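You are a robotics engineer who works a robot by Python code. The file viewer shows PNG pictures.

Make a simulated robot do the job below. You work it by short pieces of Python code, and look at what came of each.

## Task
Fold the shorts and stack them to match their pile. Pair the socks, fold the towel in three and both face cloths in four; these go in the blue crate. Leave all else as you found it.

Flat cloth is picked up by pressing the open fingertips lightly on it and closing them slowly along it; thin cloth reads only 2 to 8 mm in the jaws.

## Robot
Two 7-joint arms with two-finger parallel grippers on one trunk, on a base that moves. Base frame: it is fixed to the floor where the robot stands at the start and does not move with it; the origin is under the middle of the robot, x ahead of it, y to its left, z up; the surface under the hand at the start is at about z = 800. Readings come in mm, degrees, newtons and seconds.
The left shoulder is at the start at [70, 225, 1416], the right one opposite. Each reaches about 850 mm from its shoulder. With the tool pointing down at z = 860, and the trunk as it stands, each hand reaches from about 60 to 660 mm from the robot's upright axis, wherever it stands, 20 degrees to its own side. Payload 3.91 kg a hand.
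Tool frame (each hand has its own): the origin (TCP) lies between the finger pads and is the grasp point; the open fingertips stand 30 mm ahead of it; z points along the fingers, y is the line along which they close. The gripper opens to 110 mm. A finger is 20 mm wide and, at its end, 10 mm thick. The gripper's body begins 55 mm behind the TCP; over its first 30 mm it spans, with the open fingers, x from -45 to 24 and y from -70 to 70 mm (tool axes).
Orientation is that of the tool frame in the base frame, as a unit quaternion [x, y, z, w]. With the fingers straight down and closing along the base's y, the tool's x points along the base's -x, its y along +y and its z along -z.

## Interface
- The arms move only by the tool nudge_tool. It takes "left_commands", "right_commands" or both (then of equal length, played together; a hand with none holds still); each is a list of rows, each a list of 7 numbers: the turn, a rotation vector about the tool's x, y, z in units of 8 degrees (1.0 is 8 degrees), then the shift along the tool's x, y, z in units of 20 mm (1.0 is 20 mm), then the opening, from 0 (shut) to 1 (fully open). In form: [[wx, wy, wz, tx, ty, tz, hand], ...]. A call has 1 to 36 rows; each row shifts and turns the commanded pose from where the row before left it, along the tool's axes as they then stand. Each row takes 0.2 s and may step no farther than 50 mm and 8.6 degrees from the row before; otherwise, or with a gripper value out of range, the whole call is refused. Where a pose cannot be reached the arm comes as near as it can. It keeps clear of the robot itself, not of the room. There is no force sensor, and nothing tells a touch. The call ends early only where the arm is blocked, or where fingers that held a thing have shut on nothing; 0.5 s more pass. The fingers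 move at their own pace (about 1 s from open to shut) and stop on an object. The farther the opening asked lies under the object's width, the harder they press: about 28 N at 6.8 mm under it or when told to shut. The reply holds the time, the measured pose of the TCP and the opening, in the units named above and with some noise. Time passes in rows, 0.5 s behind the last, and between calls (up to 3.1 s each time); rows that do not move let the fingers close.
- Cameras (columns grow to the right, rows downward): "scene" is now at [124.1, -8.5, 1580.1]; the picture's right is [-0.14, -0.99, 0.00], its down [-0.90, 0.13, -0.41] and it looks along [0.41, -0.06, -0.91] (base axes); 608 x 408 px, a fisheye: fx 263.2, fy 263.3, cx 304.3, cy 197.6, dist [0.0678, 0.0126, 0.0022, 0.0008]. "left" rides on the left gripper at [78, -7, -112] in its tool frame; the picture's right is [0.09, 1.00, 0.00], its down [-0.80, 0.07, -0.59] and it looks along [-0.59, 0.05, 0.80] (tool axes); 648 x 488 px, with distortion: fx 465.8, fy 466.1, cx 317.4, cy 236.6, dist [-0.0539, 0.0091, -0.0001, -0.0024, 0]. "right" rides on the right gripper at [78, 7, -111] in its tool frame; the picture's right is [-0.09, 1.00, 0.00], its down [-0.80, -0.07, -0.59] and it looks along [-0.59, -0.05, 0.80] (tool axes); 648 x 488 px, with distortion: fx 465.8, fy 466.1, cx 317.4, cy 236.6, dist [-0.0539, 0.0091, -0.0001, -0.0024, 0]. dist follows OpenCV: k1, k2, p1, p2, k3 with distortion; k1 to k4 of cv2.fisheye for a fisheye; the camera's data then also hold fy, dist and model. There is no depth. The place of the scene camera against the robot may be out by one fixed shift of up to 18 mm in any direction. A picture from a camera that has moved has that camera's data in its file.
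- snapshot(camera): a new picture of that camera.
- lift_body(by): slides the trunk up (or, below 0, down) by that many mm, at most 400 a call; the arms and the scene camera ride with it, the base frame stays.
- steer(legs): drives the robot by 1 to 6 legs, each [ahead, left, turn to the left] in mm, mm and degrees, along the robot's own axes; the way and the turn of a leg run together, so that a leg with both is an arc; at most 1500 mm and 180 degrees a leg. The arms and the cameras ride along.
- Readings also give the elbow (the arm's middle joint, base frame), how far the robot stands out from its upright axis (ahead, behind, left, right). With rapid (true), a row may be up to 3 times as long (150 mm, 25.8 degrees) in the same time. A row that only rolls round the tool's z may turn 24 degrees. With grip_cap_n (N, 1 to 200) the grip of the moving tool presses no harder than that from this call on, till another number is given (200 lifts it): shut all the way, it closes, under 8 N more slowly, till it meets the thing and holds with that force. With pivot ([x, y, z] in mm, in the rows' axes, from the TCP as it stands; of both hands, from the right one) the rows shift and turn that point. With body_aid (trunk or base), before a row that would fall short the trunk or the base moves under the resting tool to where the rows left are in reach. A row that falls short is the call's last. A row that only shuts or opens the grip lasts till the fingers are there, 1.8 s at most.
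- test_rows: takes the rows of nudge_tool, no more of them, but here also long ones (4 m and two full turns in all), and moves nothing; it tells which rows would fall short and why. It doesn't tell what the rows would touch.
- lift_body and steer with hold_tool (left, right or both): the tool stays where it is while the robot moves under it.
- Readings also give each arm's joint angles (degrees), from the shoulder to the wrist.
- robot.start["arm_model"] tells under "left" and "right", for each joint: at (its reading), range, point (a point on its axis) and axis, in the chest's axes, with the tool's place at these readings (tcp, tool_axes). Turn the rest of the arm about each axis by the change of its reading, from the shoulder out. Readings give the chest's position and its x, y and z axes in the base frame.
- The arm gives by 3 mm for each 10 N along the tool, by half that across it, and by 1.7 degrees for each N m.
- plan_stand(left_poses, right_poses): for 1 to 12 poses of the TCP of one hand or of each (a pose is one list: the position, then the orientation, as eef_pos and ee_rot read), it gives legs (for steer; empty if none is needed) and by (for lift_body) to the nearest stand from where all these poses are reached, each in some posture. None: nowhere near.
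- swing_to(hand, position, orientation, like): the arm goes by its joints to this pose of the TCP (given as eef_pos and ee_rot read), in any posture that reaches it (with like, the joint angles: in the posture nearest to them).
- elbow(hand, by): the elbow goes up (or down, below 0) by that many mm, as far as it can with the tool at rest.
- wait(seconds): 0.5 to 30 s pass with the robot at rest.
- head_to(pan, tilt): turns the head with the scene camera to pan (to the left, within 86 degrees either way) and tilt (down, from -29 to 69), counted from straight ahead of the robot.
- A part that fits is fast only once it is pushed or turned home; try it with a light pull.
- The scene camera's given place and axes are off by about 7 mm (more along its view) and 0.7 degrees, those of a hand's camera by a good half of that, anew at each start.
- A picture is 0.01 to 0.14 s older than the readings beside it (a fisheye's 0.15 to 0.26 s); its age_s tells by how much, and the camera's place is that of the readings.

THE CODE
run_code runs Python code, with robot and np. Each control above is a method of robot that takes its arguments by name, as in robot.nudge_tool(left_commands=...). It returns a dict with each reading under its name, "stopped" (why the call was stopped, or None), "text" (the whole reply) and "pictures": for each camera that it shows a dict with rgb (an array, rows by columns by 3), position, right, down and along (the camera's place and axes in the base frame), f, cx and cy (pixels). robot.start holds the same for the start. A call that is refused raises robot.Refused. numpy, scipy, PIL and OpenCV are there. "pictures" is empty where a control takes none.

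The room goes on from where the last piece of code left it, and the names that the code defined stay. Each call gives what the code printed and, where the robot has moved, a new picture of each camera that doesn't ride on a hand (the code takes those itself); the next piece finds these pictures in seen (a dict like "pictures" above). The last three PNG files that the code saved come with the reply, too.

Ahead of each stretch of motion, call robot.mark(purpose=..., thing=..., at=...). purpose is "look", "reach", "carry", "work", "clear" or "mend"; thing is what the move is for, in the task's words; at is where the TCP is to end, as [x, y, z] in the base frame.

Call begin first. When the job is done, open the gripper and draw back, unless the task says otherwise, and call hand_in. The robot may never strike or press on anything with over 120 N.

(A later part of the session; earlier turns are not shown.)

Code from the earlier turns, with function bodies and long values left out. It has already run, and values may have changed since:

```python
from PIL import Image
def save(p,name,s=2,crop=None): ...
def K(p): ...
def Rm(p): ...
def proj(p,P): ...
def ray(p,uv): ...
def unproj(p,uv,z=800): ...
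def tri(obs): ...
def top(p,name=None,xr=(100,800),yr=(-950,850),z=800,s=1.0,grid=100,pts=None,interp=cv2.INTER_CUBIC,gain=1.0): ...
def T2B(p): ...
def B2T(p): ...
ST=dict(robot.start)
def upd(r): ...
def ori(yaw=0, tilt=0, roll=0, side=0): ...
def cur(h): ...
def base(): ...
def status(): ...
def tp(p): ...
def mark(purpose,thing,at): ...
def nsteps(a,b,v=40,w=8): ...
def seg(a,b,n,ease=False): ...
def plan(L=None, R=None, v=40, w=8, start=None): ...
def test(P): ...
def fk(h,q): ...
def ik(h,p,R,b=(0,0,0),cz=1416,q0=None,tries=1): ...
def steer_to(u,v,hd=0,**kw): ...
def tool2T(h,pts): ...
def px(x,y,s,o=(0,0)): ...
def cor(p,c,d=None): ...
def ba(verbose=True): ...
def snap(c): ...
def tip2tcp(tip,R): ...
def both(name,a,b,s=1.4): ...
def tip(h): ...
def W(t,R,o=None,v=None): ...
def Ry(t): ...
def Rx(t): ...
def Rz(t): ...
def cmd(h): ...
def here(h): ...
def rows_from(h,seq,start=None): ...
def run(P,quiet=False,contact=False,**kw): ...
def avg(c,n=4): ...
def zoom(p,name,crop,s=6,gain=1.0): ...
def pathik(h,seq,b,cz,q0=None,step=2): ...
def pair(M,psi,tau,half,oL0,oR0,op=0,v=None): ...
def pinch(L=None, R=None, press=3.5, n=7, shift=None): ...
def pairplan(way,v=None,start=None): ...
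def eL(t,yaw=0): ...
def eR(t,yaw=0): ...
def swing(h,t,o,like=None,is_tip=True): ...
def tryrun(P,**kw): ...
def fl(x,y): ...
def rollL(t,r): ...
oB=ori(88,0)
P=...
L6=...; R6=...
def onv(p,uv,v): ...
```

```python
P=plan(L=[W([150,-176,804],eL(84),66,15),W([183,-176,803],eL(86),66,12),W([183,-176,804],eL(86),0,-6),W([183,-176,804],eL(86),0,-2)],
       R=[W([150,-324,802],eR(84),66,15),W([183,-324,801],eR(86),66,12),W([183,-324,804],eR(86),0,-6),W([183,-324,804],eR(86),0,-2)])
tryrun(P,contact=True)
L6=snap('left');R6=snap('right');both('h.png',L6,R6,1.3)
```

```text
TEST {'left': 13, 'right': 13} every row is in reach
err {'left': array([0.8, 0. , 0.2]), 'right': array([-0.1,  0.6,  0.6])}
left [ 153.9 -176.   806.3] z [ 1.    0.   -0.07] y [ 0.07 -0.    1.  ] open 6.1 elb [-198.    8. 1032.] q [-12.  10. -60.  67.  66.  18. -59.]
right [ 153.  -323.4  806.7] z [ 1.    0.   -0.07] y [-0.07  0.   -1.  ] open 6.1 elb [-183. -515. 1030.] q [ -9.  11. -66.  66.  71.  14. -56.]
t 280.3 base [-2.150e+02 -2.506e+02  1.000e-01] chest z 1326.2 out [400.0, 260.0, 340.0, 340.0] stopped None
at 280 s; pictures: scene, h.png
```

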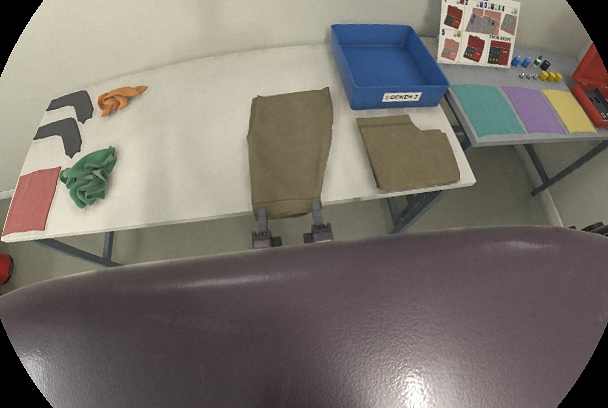

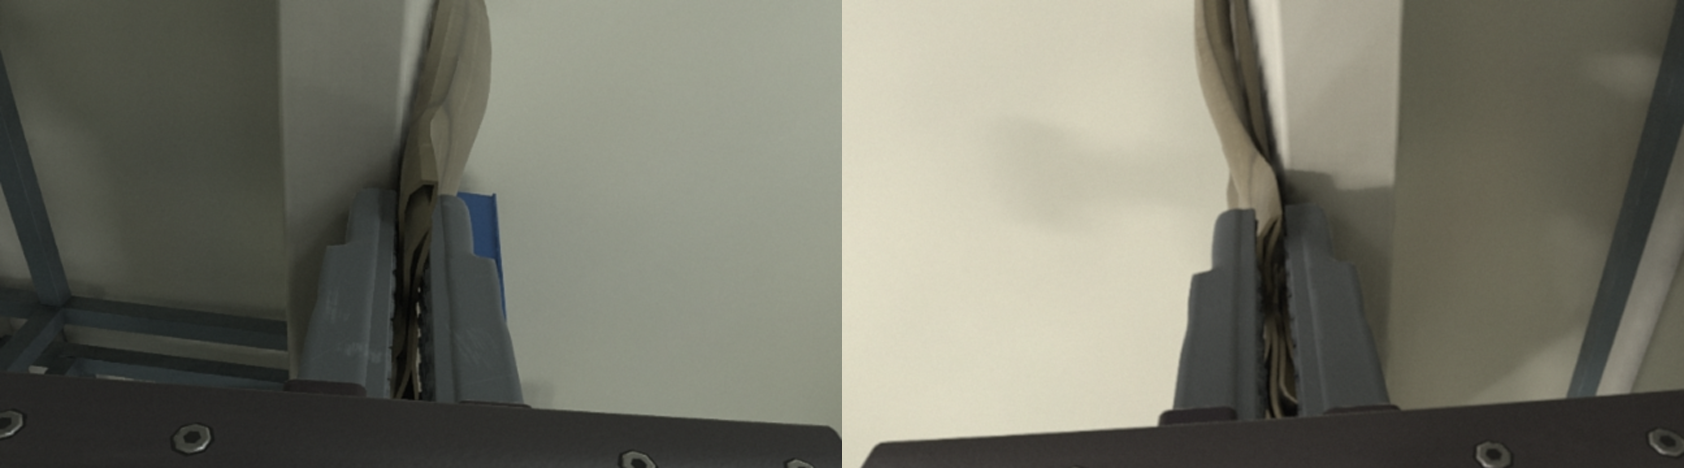

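```python
mark('work','shorts',tip2tcp([40,-176,990],eL(50)))
P=plan(L=[W([180,-176,850],eL(72),0,20),W([170,-176,990],eL(48),0,25)],R=[W([180,-324,850],eR(72),0,20),W([170,-324,990],eR(48),0,25)])
if tryrun(P):
    steer_to(-340,-250,0)
    print(tip('left'),tip('right'))
    S6=avg('scene',2);top(S6,'t0.png',xr=(100,560),yr=(-560,-60),s=1.6,gain=1.4,grid=50)
    L6=snap('left');R6=snap('right');both('h.png',L6,R6,1.0)
```

```text
TEST {'left': 10, 'right': 10} left hand would fall short: row 9, 10 (row 9: the arm would meet the robot's body; short by 9.0 mm and 2.0 degrees; another posture of the arm reaches the last pose; with body_aid the robot looks for a place from which the rows are in reach)
right hand would fall short: row 9, 10 (row 9: the arm would meet the robot's body; short by 9.0 mm and 2.0 degrees; another posture of the arm reaches the last pose; with body_aid the robot looks for a place from which the rows are in reach)
at 280 s; pictures: scene
```

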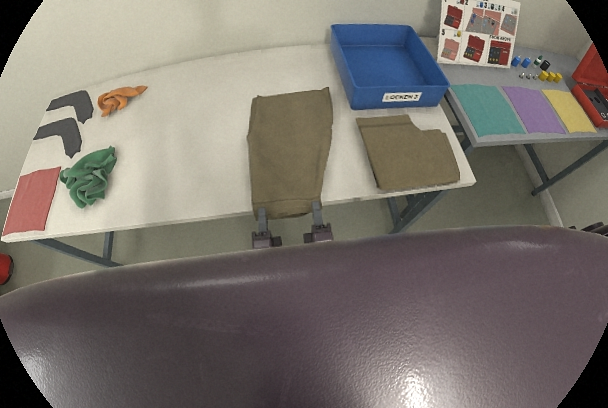

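```python
P=plan(L=[W([182,-176,840],eL(76),0,20),W([185,-176,900],eL(55),0,25)],R=[W([182,-324,840],eR(76),0,20),W([185,-324,900],eR(55),0,25)])
if tryrun(P,quiet=True):
    upd(robot.lift_body(by=92.))
    steer_to(-355,-250,0)
    print(tip('left'),tip('right'))
    S6=avg('scene',2);top(S6,'t0.png',xr=(100,560),yr=(-560,-60),s=1.6,gain=1.4,grid=50)
    L6=snap('left');R6=snap('right');both('h.png',L6,R6,1.0)
```

```text
TEST {'left': 6, 'right': 6} every row is in reach
leg [-1.4e+02  7.0e-01 -1.0e-01] dt 2.1
left [  20.8 -174.8 1009.5] z [ 0.82 -0.   -0.57] y [0.57 0.   0.82] open 6.1 elb [-349.   74. 1142.] q [-15.  22. -58. 116.  61. -33. -90.]
right [  21.  -323.2 1009.5] z [ 0.82 -0.   -0.58] y [-0.58  0.   -0.82] open 6.1 elb [-328. -584. 1141.] q [-10.  25. -63. 116.  65. -36. -88.]
t 286.2 base [-353.4 -249.4    0. ] chest z 1418.2 out [410.0, 260.0, 400.0, 410.0] stopped None
[  45.39722751 -174.95375175  992.3573528 ] [  45.57240076 -323.17746105  992.23955129]
at 287 s; pictures: scene, t0.png, h.png
```

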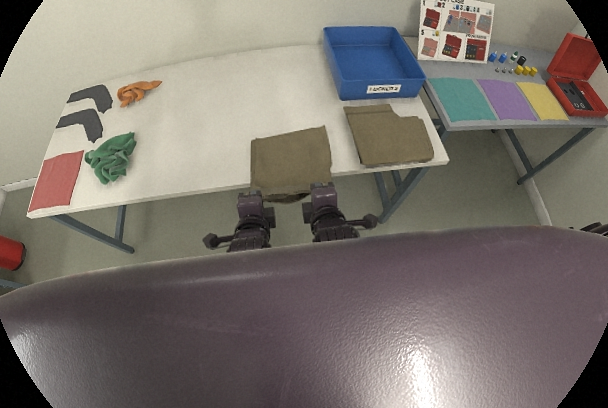

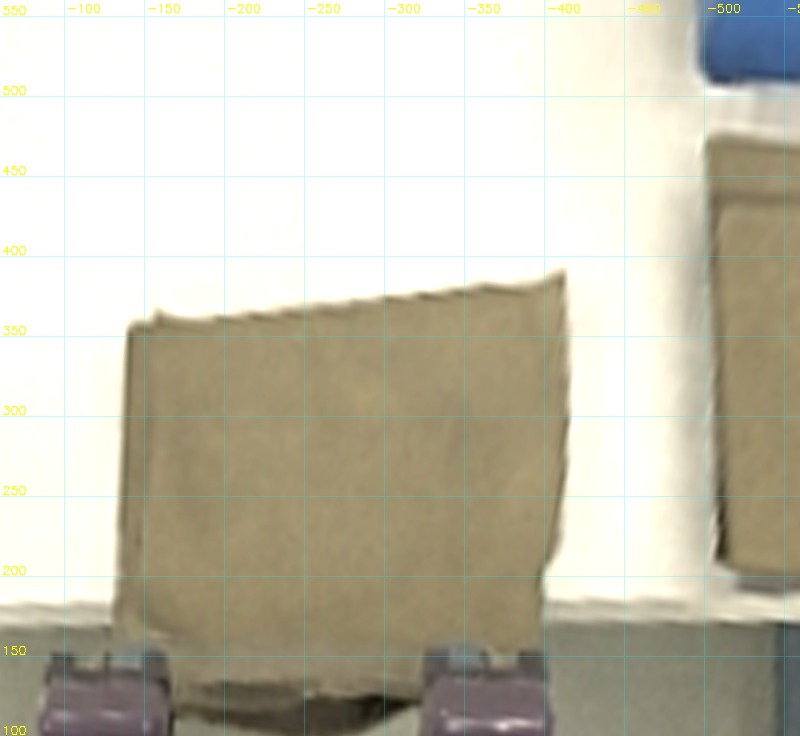

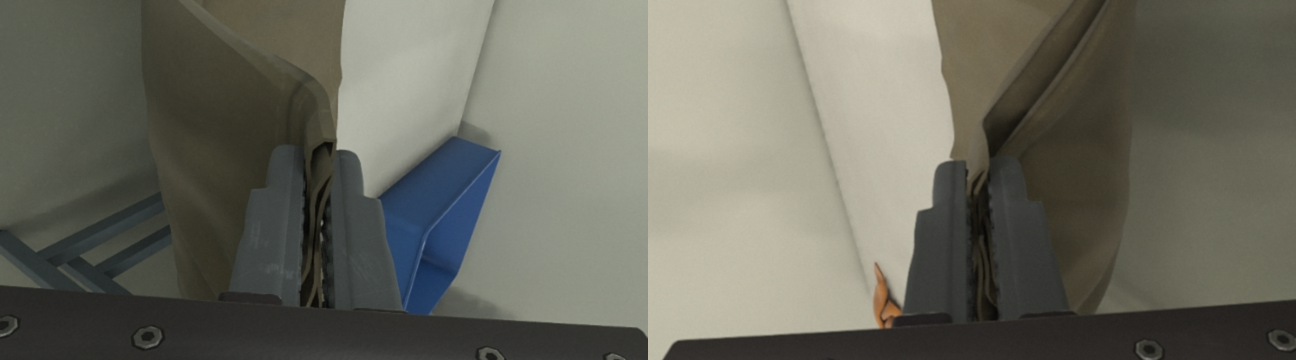

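```python
P=plan(L=[W([45,-186,992],eL(55),0,10),W([45,-186,992],eL(55),0,-1),W([110,-172,1022],eL(45),0,15)],R=[W([18,-332,992],eR(55,-8),0,10),W([18,-332,992],eR(55,-8),0,-1),W([110,-320,1022],eR(45),0,15)])
if tryrun(P):
    S6=avg('scene',2);top(S6,'t0.png',xr=(100,560),yr=(-560,-60),s=1.6,gain=1.4,grid=50)
    L6=snap('left');R6=snap('right');both('h.png',L6,R6,1.0)
```

```text
TEST {'left': 11, 'right': 11} every row is in reach
err {'left': array([-0.6,  0. ,  0.3]), 'right': array([ 0.5, -0.6,  0.1])}
left [  88.2 -172.  1043.5] z [ 0.71 -0.   -0.7 ] y [ 0.7  -0.    0.71] open 6.1 elb [-296.   40. 1125.] q [  -5.   15.  -50.  116.   59.  -56. -100.]
right [  89.3 -320.6 1043.3] z [ 0.71  0.01 -0.71] y [-0.71 -0.   -0.71] open 5.9 elb [-306. -520. 1122.] q [  -6.   12.  -47.  116.   58.  -55. -103.]
t 289.4 base [-353.3 -249.3    0. ] chest z 1418.6 out [480.0, 260.0, 360.0, 340.0] stopped None
at 290 s; pictures: scene, t0.png, h.png
```

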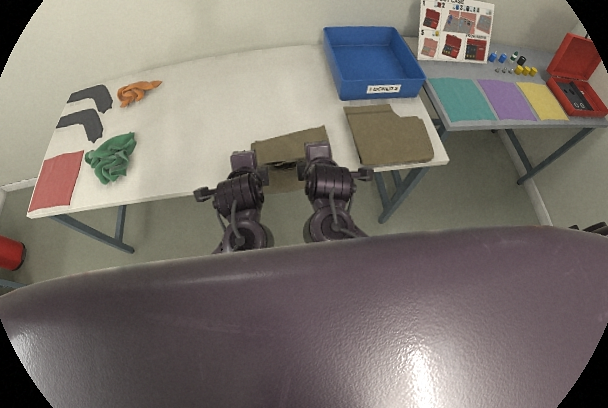

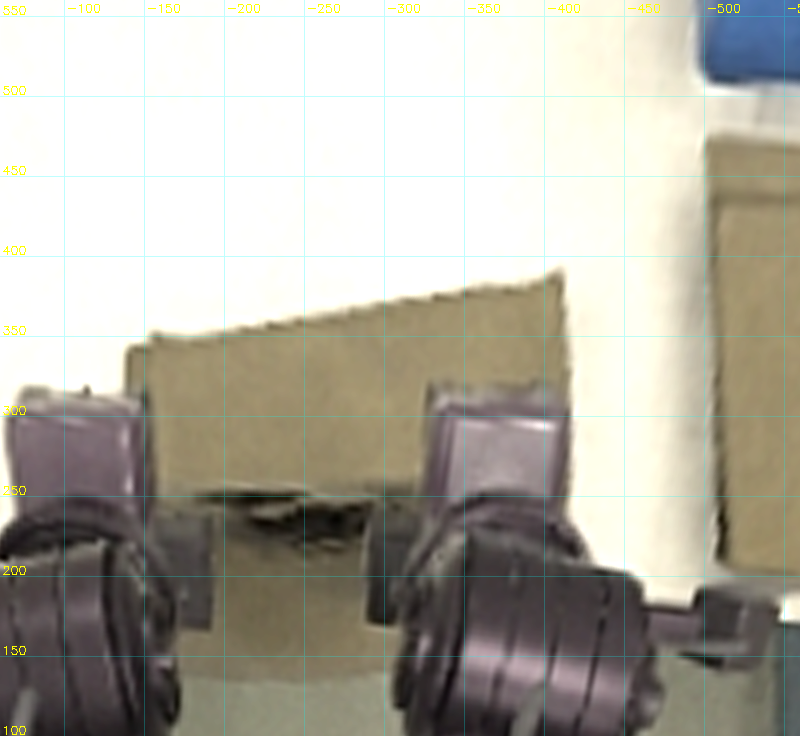

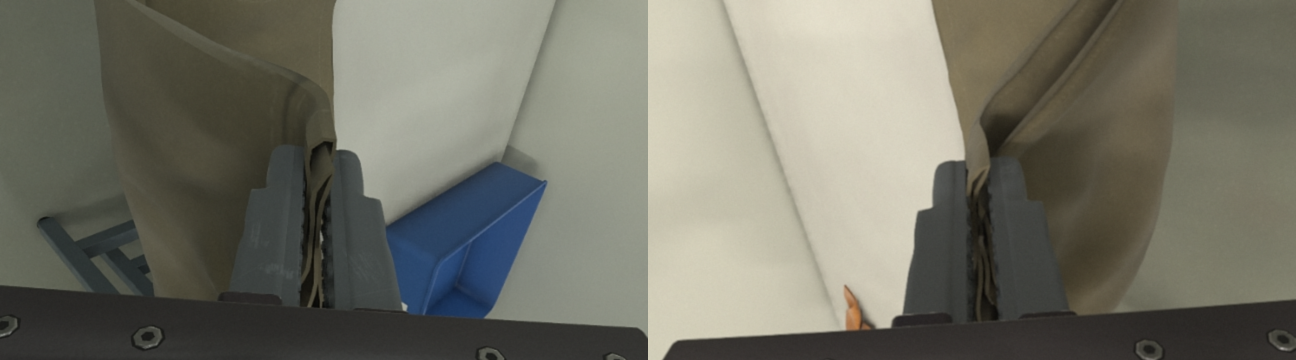

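```python
mark('work','shorts',tip2tcp([384,-156,826],eL(-5)))
P=plan(L=[W([160,-162,1038],eL(36),0,18),W([270,-158,936],eL(22),0,22)],R=[W([160,-310,1038],eR(36),0,18),W([270,-306,936],eR(22),0,22)])
if tryrun(P,quiet=True):
    steer_to(-195,-235,0,hold_tool='both')
    upd(robot.lift_body(by=-100.,hold_tool='both'))
    P=plan(L=[W([345,-156,862],eL(8),0,20),W([382,-156,828],eL(-4),0,12)],R=[W([345,-304,862],eR(8),0,20),W([382,-304,828],eR(-4),0,12)])
    tryrun(P)
    S6=avg('scene',2);top(S6,'t0.png',xr=(100,560),yr=(-560,-60),s=1.6,gain=1.4,grid=50)
    L6=snap('left');R6=snap('right');both('h.png',L6,R6,1.0)
```

```text
TEST {'left': 11, 'right': 11} every row is in reach
leg [158.3  14.3   0. ] dt 4.3
left [ 257.7 -157.3  962.9] z [ 0.37 -0.   -0.93] y [0.93 0.   0.37] open 6.1 elb [-120.   14. 1119.] q [ -2.   7. -36. 102.  35. -76. -88.]
right [ 257.3 -306.2  964. ] z [ 0.38  0.   -0.93] y [-0.93  0.   -0.38] open 5.4 elb [-115. -486. 1119.] q [ -0.   7. -38. 101.  36. -76. -88.]
t 298.9 base [-199.2 -231.7   -0.3] chest z 1418.2 out [490.0, 260.0, 320.0, 320.0] stopped None
TEST {'left': 11, 'right': 11} every row is in reach
err {'left': array([ 0. , -0.5, -0.9]), 'right': array([ 1.2,  0.7, -0.7])}
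left [ 384.1 -156.5  857. ] z [-0.07  0.   -1.  ] y [ 1.   -0.   -0.07] open 6.1 elb [  49.  -73. 1086.] q [ 33. -11. -15.  52.  24. -91. -95.]
right [ 385.3 -303.3  857.2] z [-0.07  0.   -1.  ] y [-1.    0.    0.07] open 5.4 elb [  52. -392. 1091.] q [ 34. -12. -15.  50.  24. -90. -94.]
t 304.9 base [-199.1 -231.7   -0.3] chest z 1320.9 out [650.0, 260.0, 290.0, 290.0] stopped None
at 305 s; pictures: scene, t0.png, h.png
```

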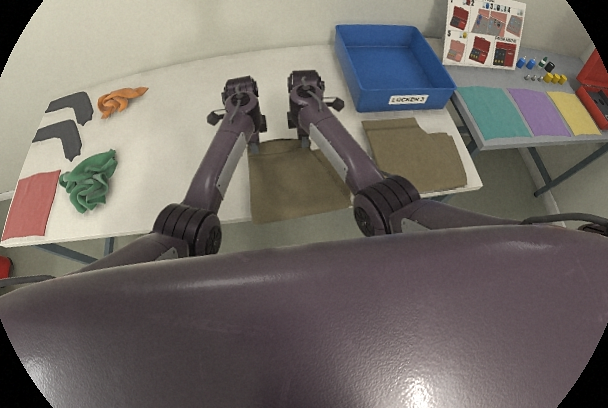

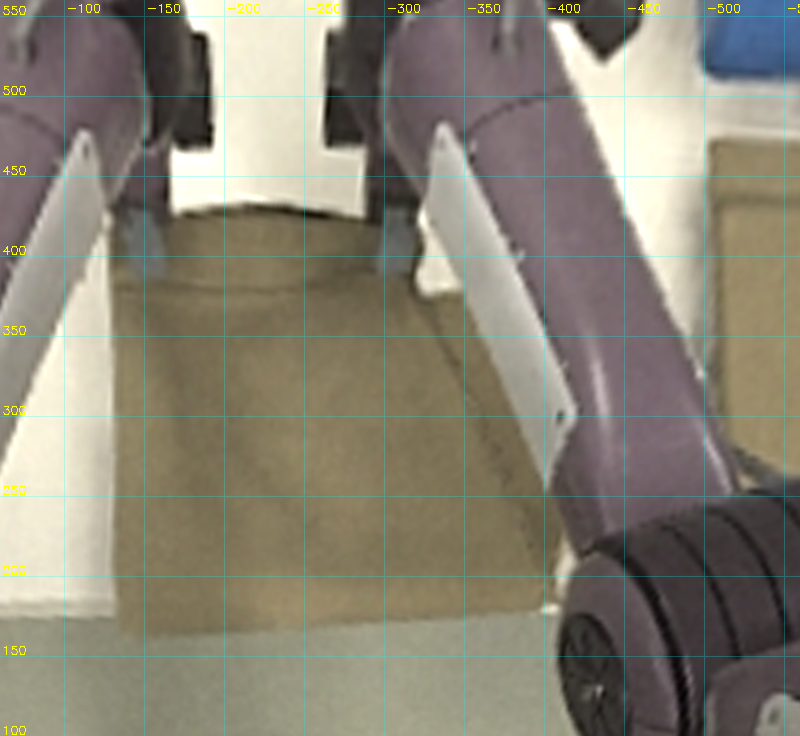

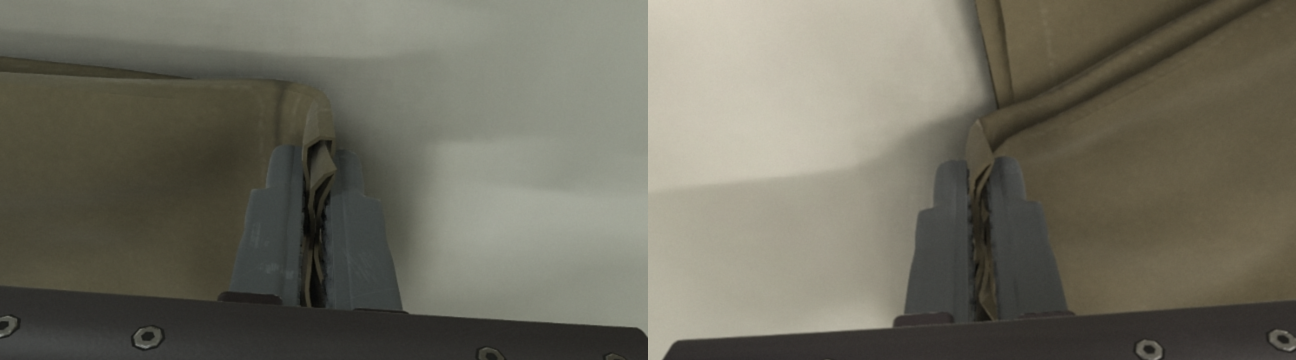

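```python
mark('clear','shorts',tip2tcp([405,-156,870],eL(0)))
P=plan(L=[W([386,-156,826],eL(-4),26,-3),W([412,-156,826],eL(-2),28,-3),W([405,-156,868],eL(5),30,15),W([300,-150,890],eL(25),50,30)],
       R=[W([386,-304,826],eR(-4),26,-3),W([412,-304,826],eR(-2),28,-3),W([405,-304,868],eR(5),20,15),W([245,-365,860],eR(0),0,30)])
if tryrun(P,quiet=True):
    S7=snap('scene')
    mark('work','shorts',tip2tcp([212,-365,810],eR(0)))
    tryrun(plan(R=[W([240,-365,826],eR(0),0,15),W([240,-365,807],eR(0),0,7)]),contact=True,quiet=True);print(tip('right'))
    zt=min(807,tip('right')[2]-3)
    tryrun(plan(R=[W([240,-365,zt],eR(0),0,-1),W([214,-365,zt],eR(0),0,7),W([214,-365,zt],eR(0),0,-1),W([200,-368,860],eR(12),20,20)],L=[None,None,None,W([230,-140,885],eL(35),60,20)]))
    S6=avg('scene',2)
    Image.fromarray(np.hstack([top(s,None,xr=(100,520),yr=(-480,-80),s=1.6,gain=1.4,grid=50) for s in(S7,S6)])).save('t0.png')
    L6=snap('left');R6=snap('right');both('h.png',L6,R6,1.0)
```

```text
TEST {'left': 15, 'right': 15} every row is in reach
TEST {'right': 6} every row is in reach
[ 239.96846958 -364.84224157  808.70030001]
TEST {'left': 10, 'right': 10} every row is in reach
err {'left': array([ 0.3,  0.6, -0.4]), 'right': array([ 0.3, -0.6, -0.2])}
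left [ 213.  -139.4  909.2] z [ 0.57  0.   -0.82] y [ 0.82 -0.    0.57] open 60.1 elb [-137.   96. 1037.] q [ -4.  24. -51. 118.  53. -68. -88.]
right [ 194.1 -368.6  889.1] z [ 0.21  0.   -0.98] y [-0.98  0.   -0.21] open 20.2 elb [-157. -521. 1025.] q [ -9.  14. -31. 116.  37. -91. -93.]
t 313.1 base [-199.2 -231.7   -0.3] chest z 1317.9 out [460.0, 260.0, 400.0, 360.0] stopped None
at 313 s; pictures: scene, t0.png, h.png
```

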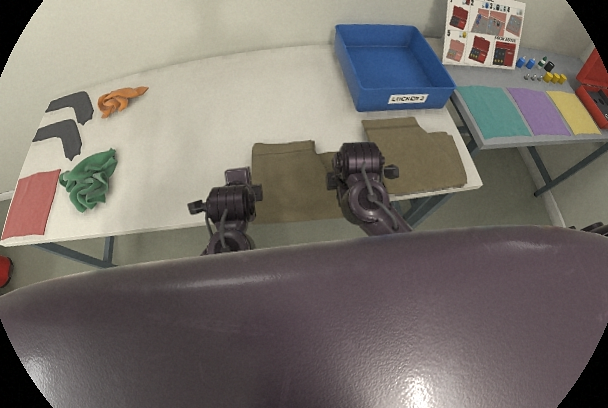

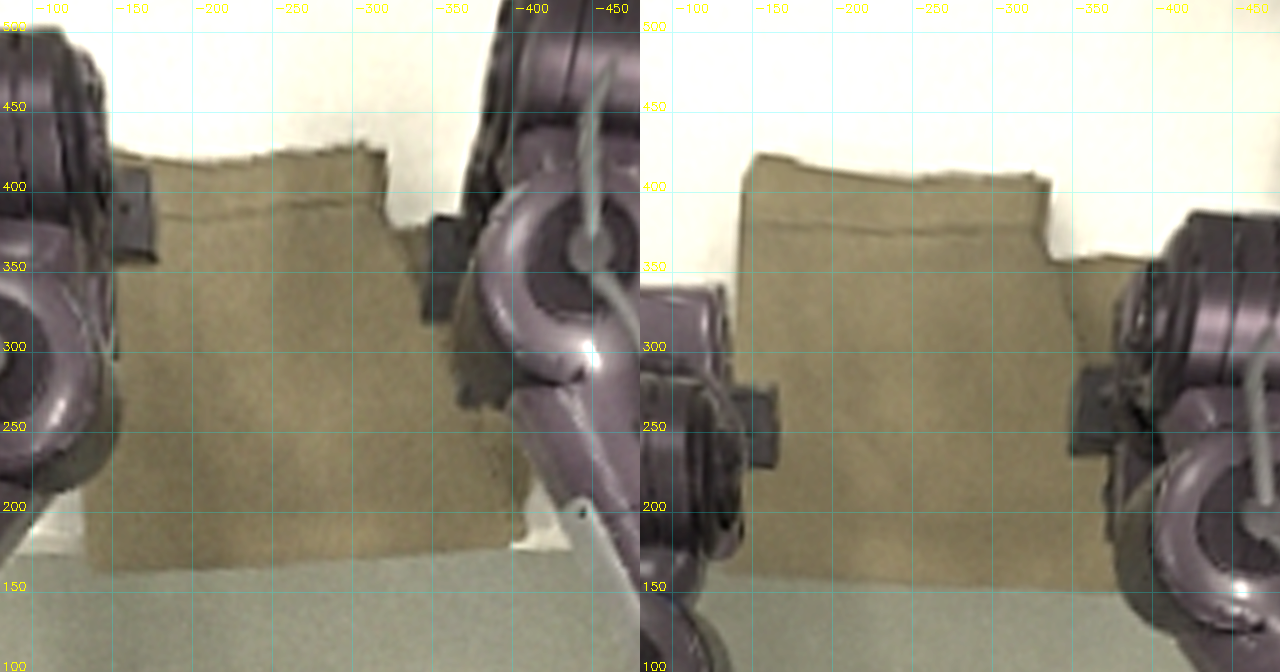

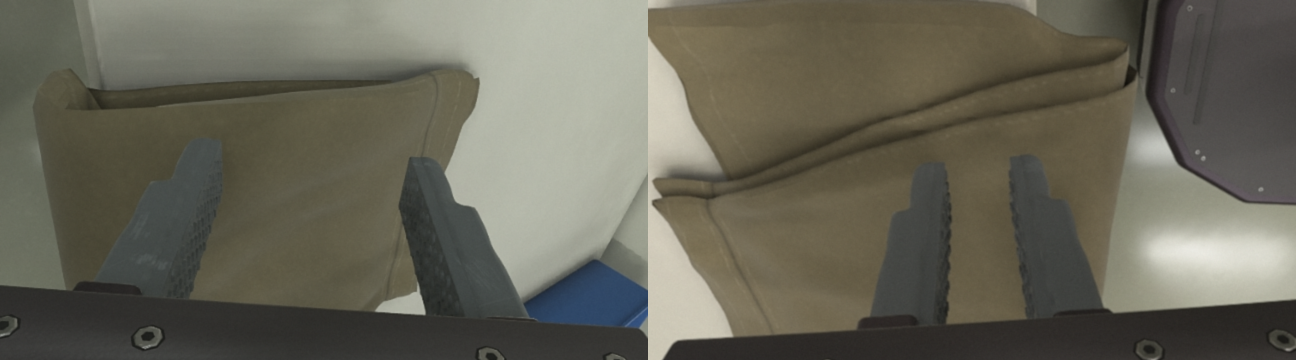

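```python
print('right ends',unproj(R6,[[486,70],[478,42]],815).round(),'left end',unproj(L6,[[50,75],[72,70],[40,100]],815).round())
mark('reach','shorts',tip2tcp([184,-155,805],eL(86)))
P=plan(L=[W([150,-150,870],eL(55),70,25),W([122,-155,812],eL(80),70,20)],R=[W([140,-372,875],eR(45),60,25),W([118,-372,812],eR(80),70,20)])
if tryrun(P):
    S6=avg('scene',3);top(S6,'t0.png',xr=(100,520),yr=(-850,-80),s=1.6,gain=1.4,grid=50,z=812)
    L6=snap('left');R6=snap('right');both('h.png',L6,R6,1.0)
```

```text
right ends [[ 146. -392.  815.]
 [ 150. -402.  815.]] left end [[ 167. -121.  815.]
 [ 174. -120.  815.]
 [ 162. -129.  815.]]
TEST {'left': 10, 'right': 10} every row is in reach
err {'left': array([-0.3, -1.1,  0.1]), 'right': array([ 0.4,  0.3, -0.3])}
left [  92.2 -156.1  817.3] z [ 0.98  0.   -0.17] y [0.17 0.   0.98] open 71.1 elb [-221.   63. 1043.] q [-20.  18. -67.  82.  71.  12. -64.]
right [  88.9 -371.7  816.9] z [ 0.98 -0.   -0.18] y [-0.18  0.   -0.98] open 70.7 elb [-267. -555. 1069.] q [-31.  21. -50.  89.  58.  20. -66.]
t 316.7 base [-199.1 -231.7   -0.3] chest z 1318.6 out [330.0, 260.0, 380.0, 400.0] stopped None
at 317 s; pictures: scene, t0.png, h.png
```

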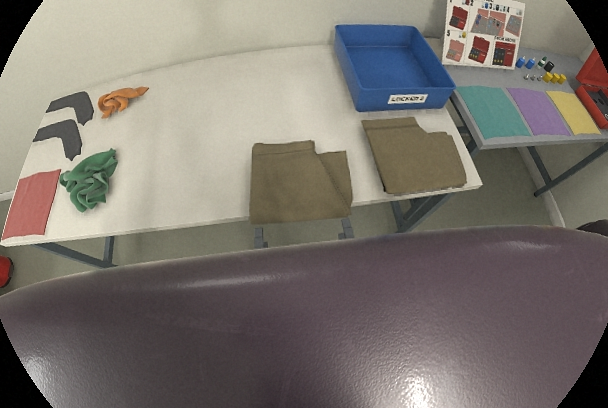

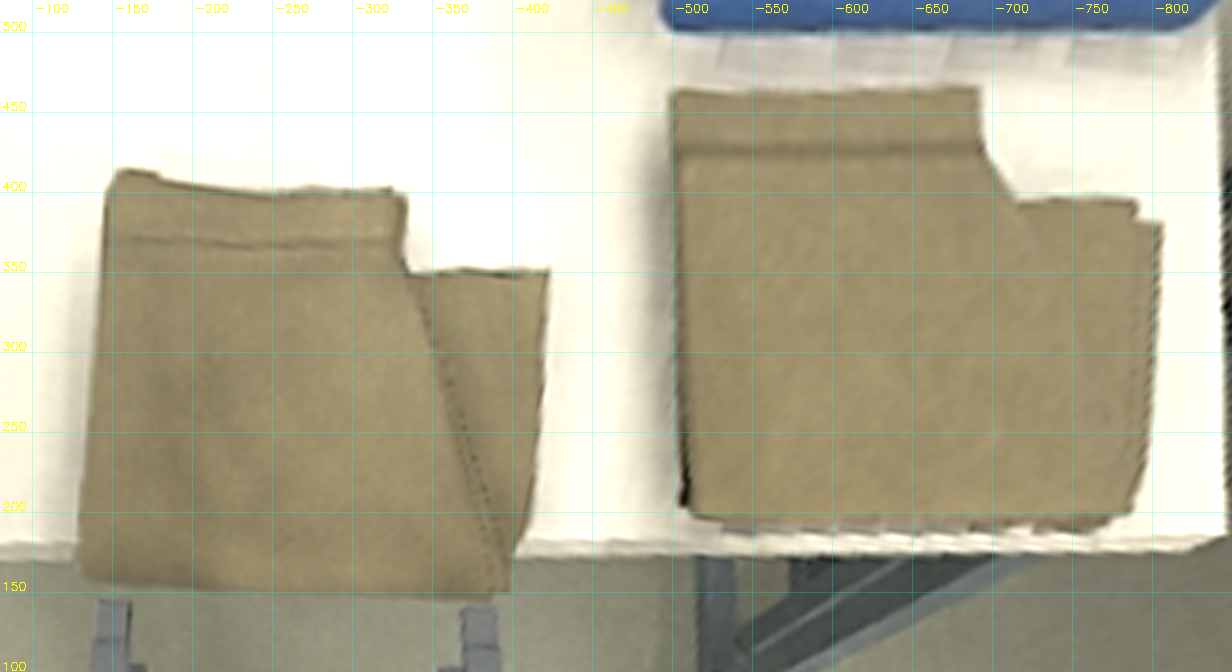

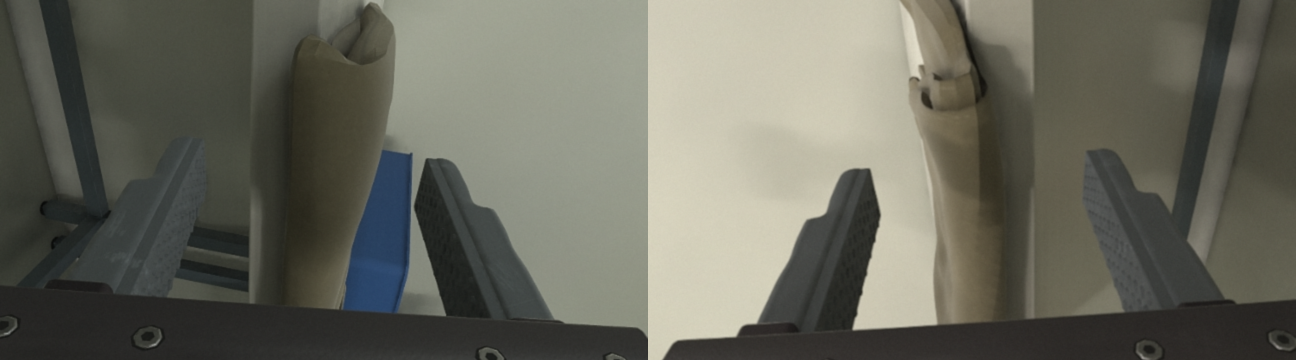

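```python
P=plan(L=[W([150,-153,806],eL(85),70,15),W([183,-153,805],eL(86),70,12),W([183,-153,806],eL(86),0,-7),W([183,-153,806],eL(86),0,-2)],
       R=[W([150,-374,805],eR(85),70,15),W([183,-374,804],eR(86),70,12),W([183,-374,806],eR(86),0,-7),W([183,-374,806],eR(86),0,-2)])
if tryrun(P,contact=True):
    L6=snap('left');R6=snap('right');both('h.png',L6,R6,1.0)
    P=plan(L=[W([190,-153,835],eL(78),0,15),W([320,-153,985],eL(42),0,25)],R=[W([192,-374,835],eR(78),0,15),W([330,-374,985],eR(42),0,25)]);test(P)
```

```text
TEST {'left': 15, 'right': 15} every row is in reach
err {'left': array([ 1. , -0.4, -0.5]), 'right': array([ 0.6, -0.4,  0.1])}
left [ 154.1 -153.4  807.6] z [ 1.    0.   -0.07] y [ 0.07 -0.    1.  ] open 9.4 elb [-196.   35. 1029.] q [-15.  12. -59.  72.  66.  19. -61.]
right [ 153.6 -374.4  808.2] z [ 1.    0.01 -0.07] y [-0.07 -0.   -1.  ] open 8.6 elb [-228. -535. 1044.] q [-22.  17. -47.  80.  56.  24. -63.]
t 326.7 base [-199.1 -231.7   -0.3] chest z 1317.8 out [380.0, 260.0, 350.0, 380.0] stopped None
TEST {'left': 12, 'right': 12} every row is in reach
at 327 s; pictures: scene, h.png
```

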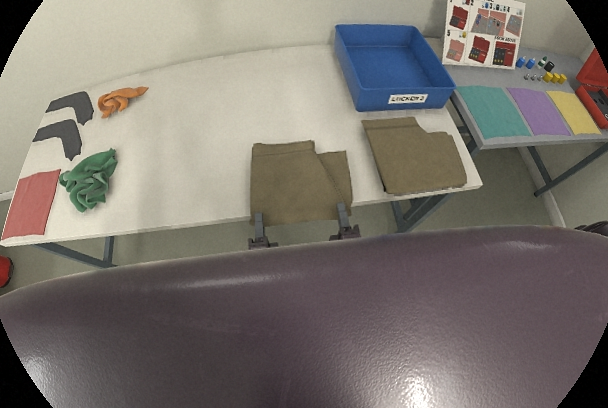

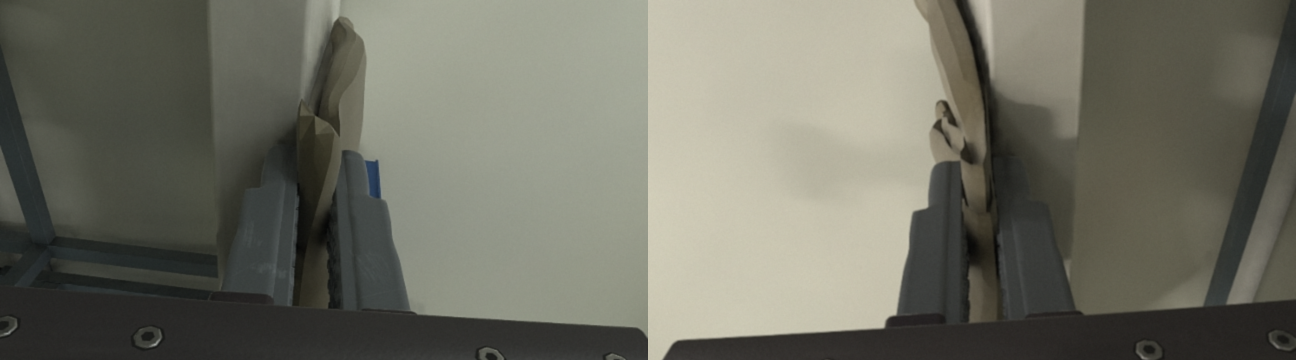

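```python
mark('carry','shorts',tip2tcp([228,-533,845],eL(85)))
if run(P,quiet=True):
    upd(robot.lift_body(by=100.))
    print(ST['left_opening'],ST['right_opening'])
    if min(ST['left_opening'],ST['right_opening'])>7:
        steer_to(-199,-612,0)
    print(tip('left'),tip('right'))
    S6=snap('scene');zoom(S6,'c1.png',(180,20,440,240),3.5,1.4)
    L6=snap('left');R6=snap('right');both('h.png',L6,R6,1.0)
```

```text
8.8 8.3
leg [ 1.200e+00 -3.803e+02  3.000e-01] dt 3.0
left [ 304.3 -523.3 1105.4] z [ 0.67  0.01 -0.74] y [0.74 0.01 0.67] open 8.8 elb [ -51. -331. 1133.] q [  13.   14.  -50.  114.   70.  -75. -110.]
right [ 315.  -744.5 1106.8] z [ 0.67  0.01 -0.74] y [-0.74 -0.01 -0.67] open 8.3 elb [ -99. -920. 1130.] q [  2.  18. -31. 120.  32. -75. -86.]
t 334.8 base [-1.957e+02 -6.141e+02  5.000e-01] chest z 1418.2 out [540.0, 260.0, 350.0, 380.0] stopped None
[ 324.32438255 -523.1032226  1083.06681421] [ 335.06785244 -744.31938701 1084.52889893]
at 336 s; pictures: scene, c1.png, h.png
```

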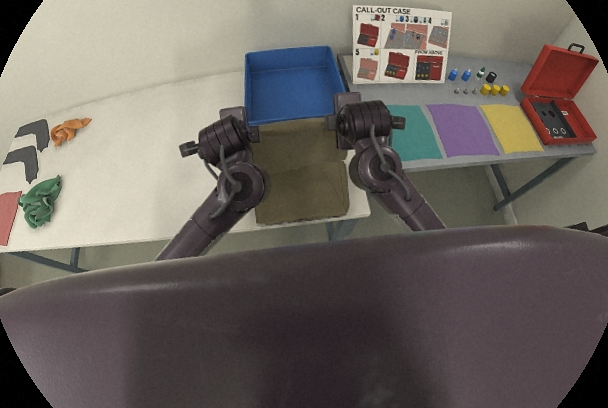

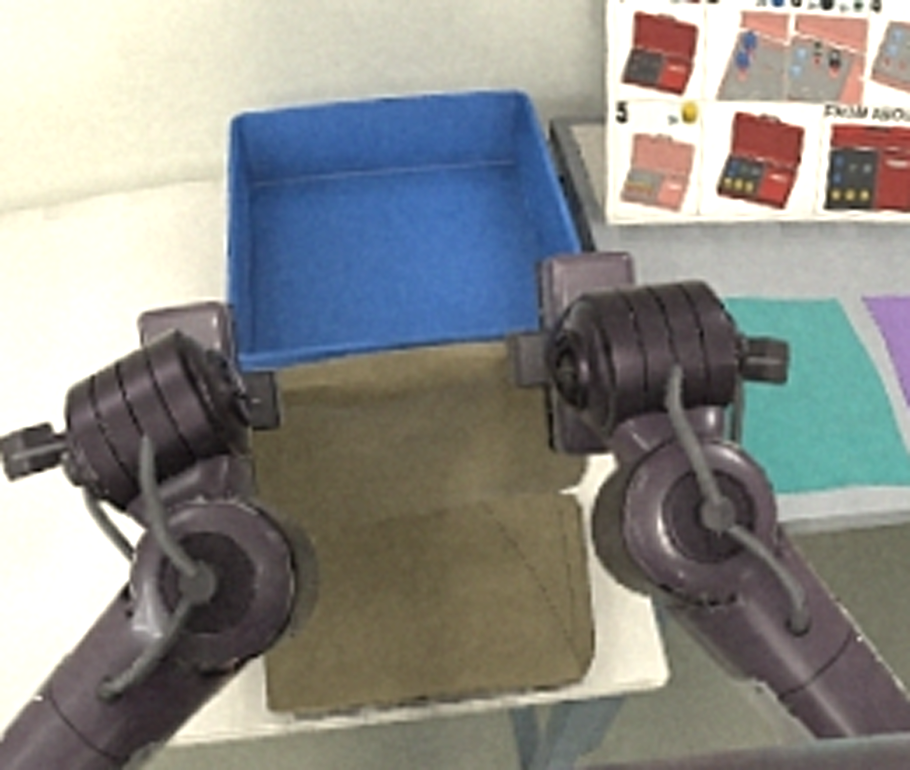

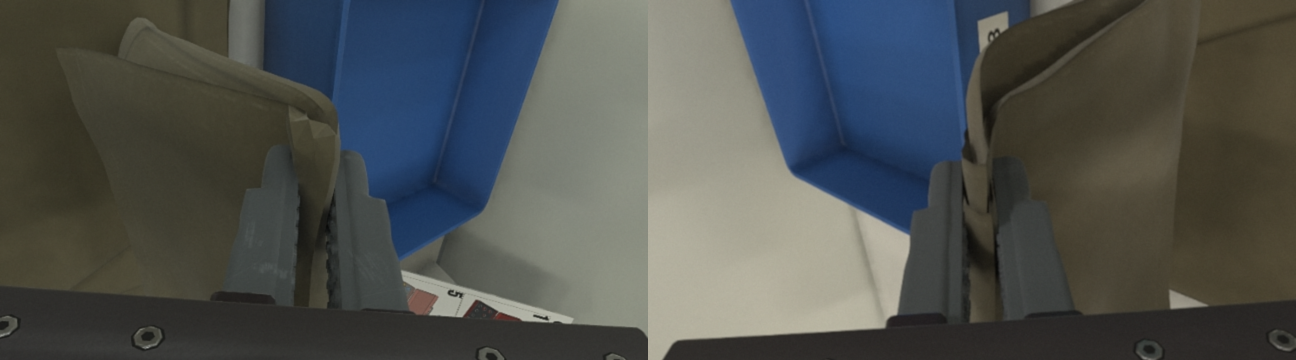

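```python
way=[(452,1076,42,22),(450,1052,42,12),(412,1012,45,18),(362,972,50,20),(255,868,70,22),(226,848,82,12)]
P=plan(L=[W([u,-532,z],eL(t),0,s) for u,z,t,s in way],R=[W([u+10,-753,z],eR(t),0,s) for u,z,t,s in way])
if tryrun(P):
    S6=avg('scene',3);top(S6,'t0.png',xr=(130,540),yr=(-900,-420),s=1.8,gain=1.4,grid=50,z=830)
    L6=snap('left');R6=snap('right');both('h.png',L6,R6,1.2)
```

```text
TEST {'left': 29, 'right': 29} every row is in reach
err {'left': array([-0.3, -2.2,  0.4]), 'right': array([-0.7, -1.9,  0.2])}
left [ 196.  -534.2  852.6] z [ 0.99  0.   -0.14] y [ 0.14 -0.    0.99] open 8.6 elb [-205. -411. 1128.] q [-18.  -2. -32.  63.  37.  33. -76.]
right [ 205.6 -754.9  852.4] z [ 0.99  0.   -0.14] y [-0.14  0.   -0.99] open 8.3 elb [-212. -849. 1131.] q [-21.   4. -25.  68.  31.  32. -75.]
t 343.1 base [-1.957e+02 -6.145e+02  5.000e-01] chest z 1417.8 out [430.0, 260.0, 290.0, 300.0] stopped None
at 344 s; pictures: scene, t0.png, h.png
```

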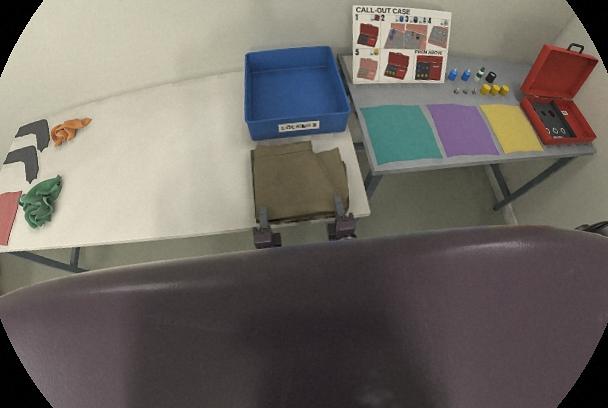

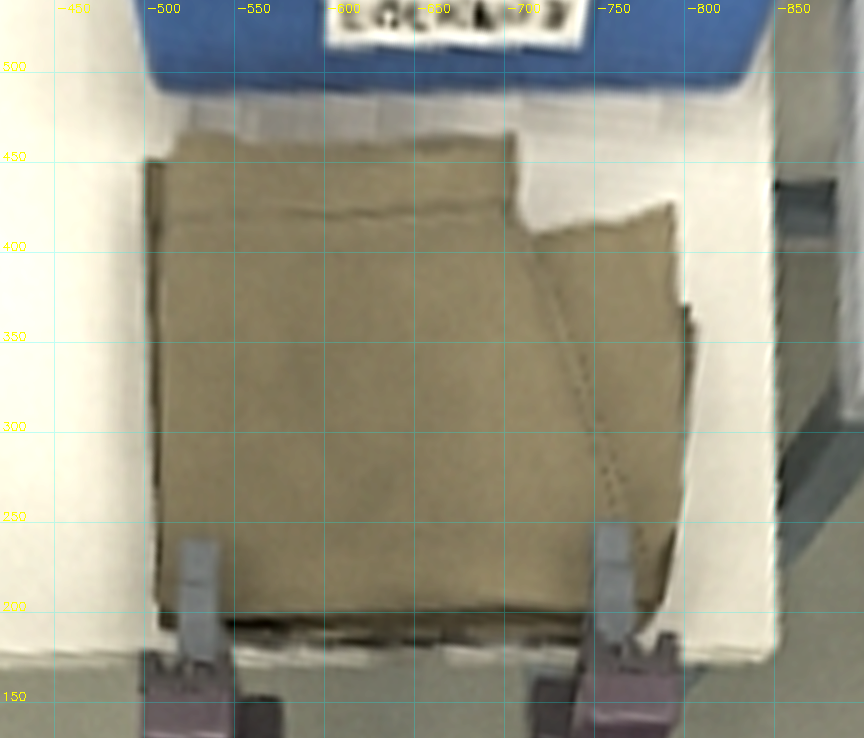

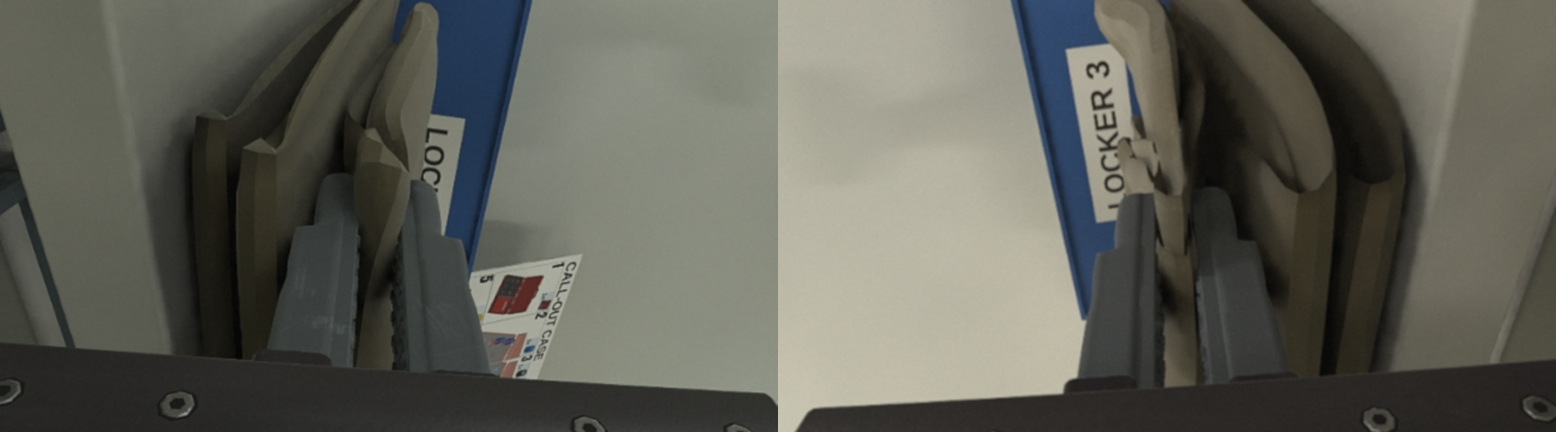

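```python
mark('clear','shorts',tip2tcp([150,-532,850],eL(84)))
way=[(220,843,85,0,8),(220,844,85,22,-3),(220,844,85,24,-1),(165,845,85,24,12),(140,880,75,40,25)]
P=plan(L=[W([u,-532,z],eL(t),o,s) for u,z,t,o,s in way],R=[W([u+10,-753,z],eR(t),o,s) for u,z,t,o,s in way])
if tryrun(P):
    S6=avg('scene',4);top(S6,'t0.png',xr=(130,540),yr=(-900,-420),s=1.8,gain=1.4,grid=50,z=830)
    L6=snap('left');R6=snap('right');both('h.png',L6,R6,1.0)
    SC=S6
```

```text
TEST {'left': 13, 'right': 13} every row is in reach
err {'left': array([-0.1, -0.1, -0.3]), 'right': array([ 0.6,  0.3, -0.9])}
left [ 110.9 -532.1  887.5] z [ 0.97  0.   -0.26] y [0.26 0.   0.97] open 40.3 elb [-283. -373. 1161.] q [-34.   6. -37.  84.  40.  24. -80.]
right [ 121.7 -752.7  886.9] z [ 0.97 -0.   -0.26] y [-0.26 -0.01 -0.97] open 40.1 elb [-291. -876. 1172.] q [-38.   9. -28.  89.  33.  23. -80.]
t 348.6 base [-1.957e+02 -6.145e+02  5.000e-01] chest z 1418.2 out [350.0, 260.0, 310.0, 330.0] stopped None
at 349 s; pictures: scene, t0.png, h.png
```

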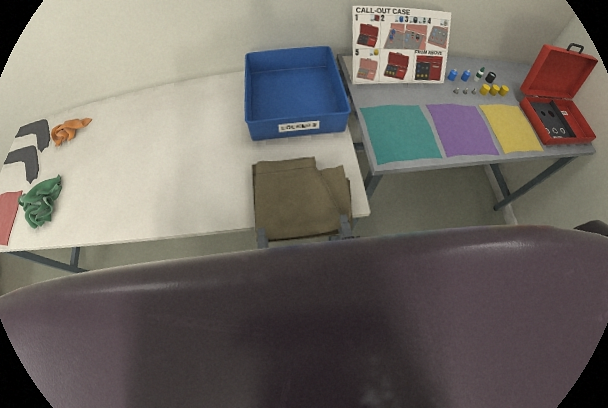

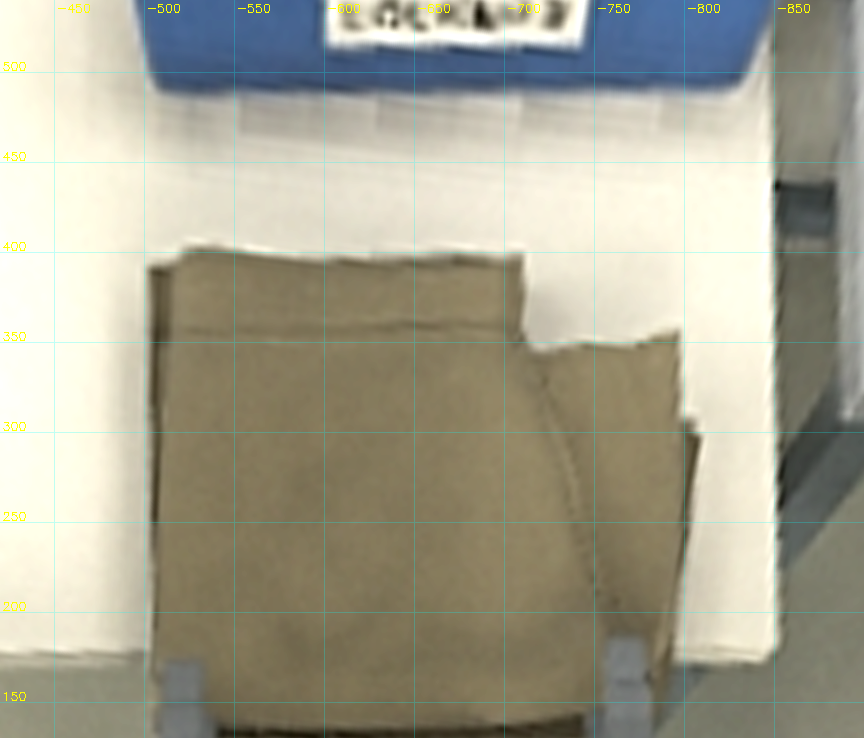

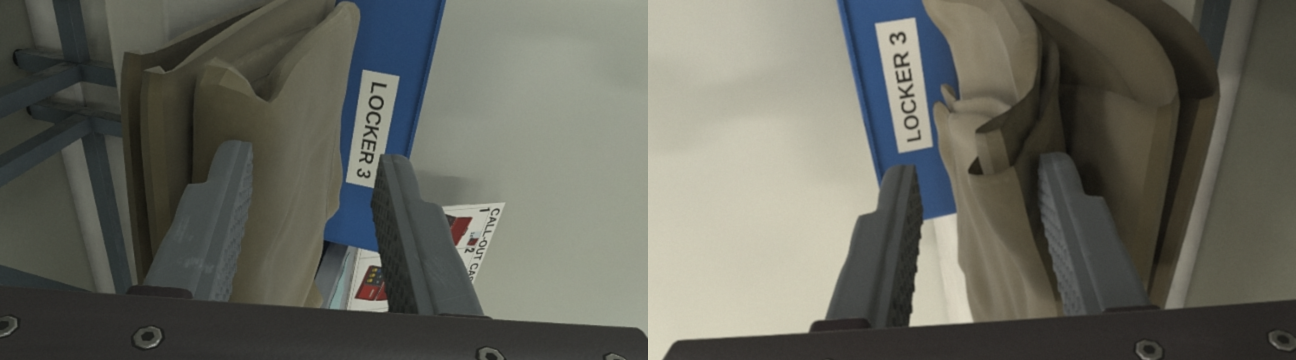

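```python
mark('mend','pile of shorts',tip2tcp([190,-560,812],eL(88)))
P=plan(L=[W([105,-532,872],eL(78),40,12),W([92,-560,830],eL(86),0,20),W([105,-565,812],eL(88),0,15)],
       R=[W([105,-753,872],eR(78),40,12),W([92,-740,830],eR(86),0,20),W([105,-730,812],eR(88),0,15)])
if tryrun(P):
    S6=avg('scene',2);top(S6,'t0.png',xr=(100,540),yr=(-900,-420),s=1.4,gain=1.4,grid=50,z=830)
    L6=snap('left');R6=snap('right');both('h.png',L6,R6,1.0)
```

```text
TEST {'left': 9, 'right': 9} left hand would fall short: row 7, 8, 9 (row 7: the arm would meet the robot's body; short by 8.0 mm and 1.0 degrees; the last pose is in reach with the trunk moved by -50.0 mm; with body_aid the robot looks for a place from which the rows are in reach)
at 349 s; pictures: scene
```

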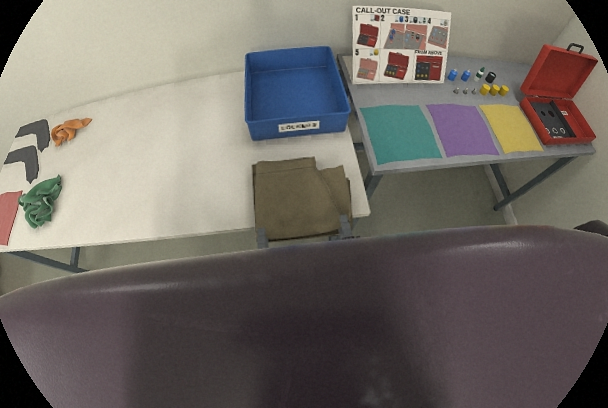

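```python
P=plan(L=[W([105,-532,875],eL(78),40,12),W([100,-548,880],eL(86),0,-4)],
       R=[W([105,-753,875],eR(78),40,12),W([100,-735,880],eR(86),0,-4)])
if tryrun(P,quiet=True):
    upd(robot.lift_body(by=-67.));print(tip('left'),tip('right'))
    S6=avg('scene',2);top(S6,'t0.png',xr=(100,540),yr=(-900,-420),s=1.4,gain=1.4,grid=50,z=830)
    L6=snap('left');R6=snap('right');both('h.png',L6,R6,1.0)
```

```text
TEST {'left': 8, 'right': 8} every row is in reach
[  98.40546513 -547.52791494  812.86702743] [  98.91598744 -734.5573304   813.81026255]
at 352 s; pictures: scene, t0.png, h.png
```

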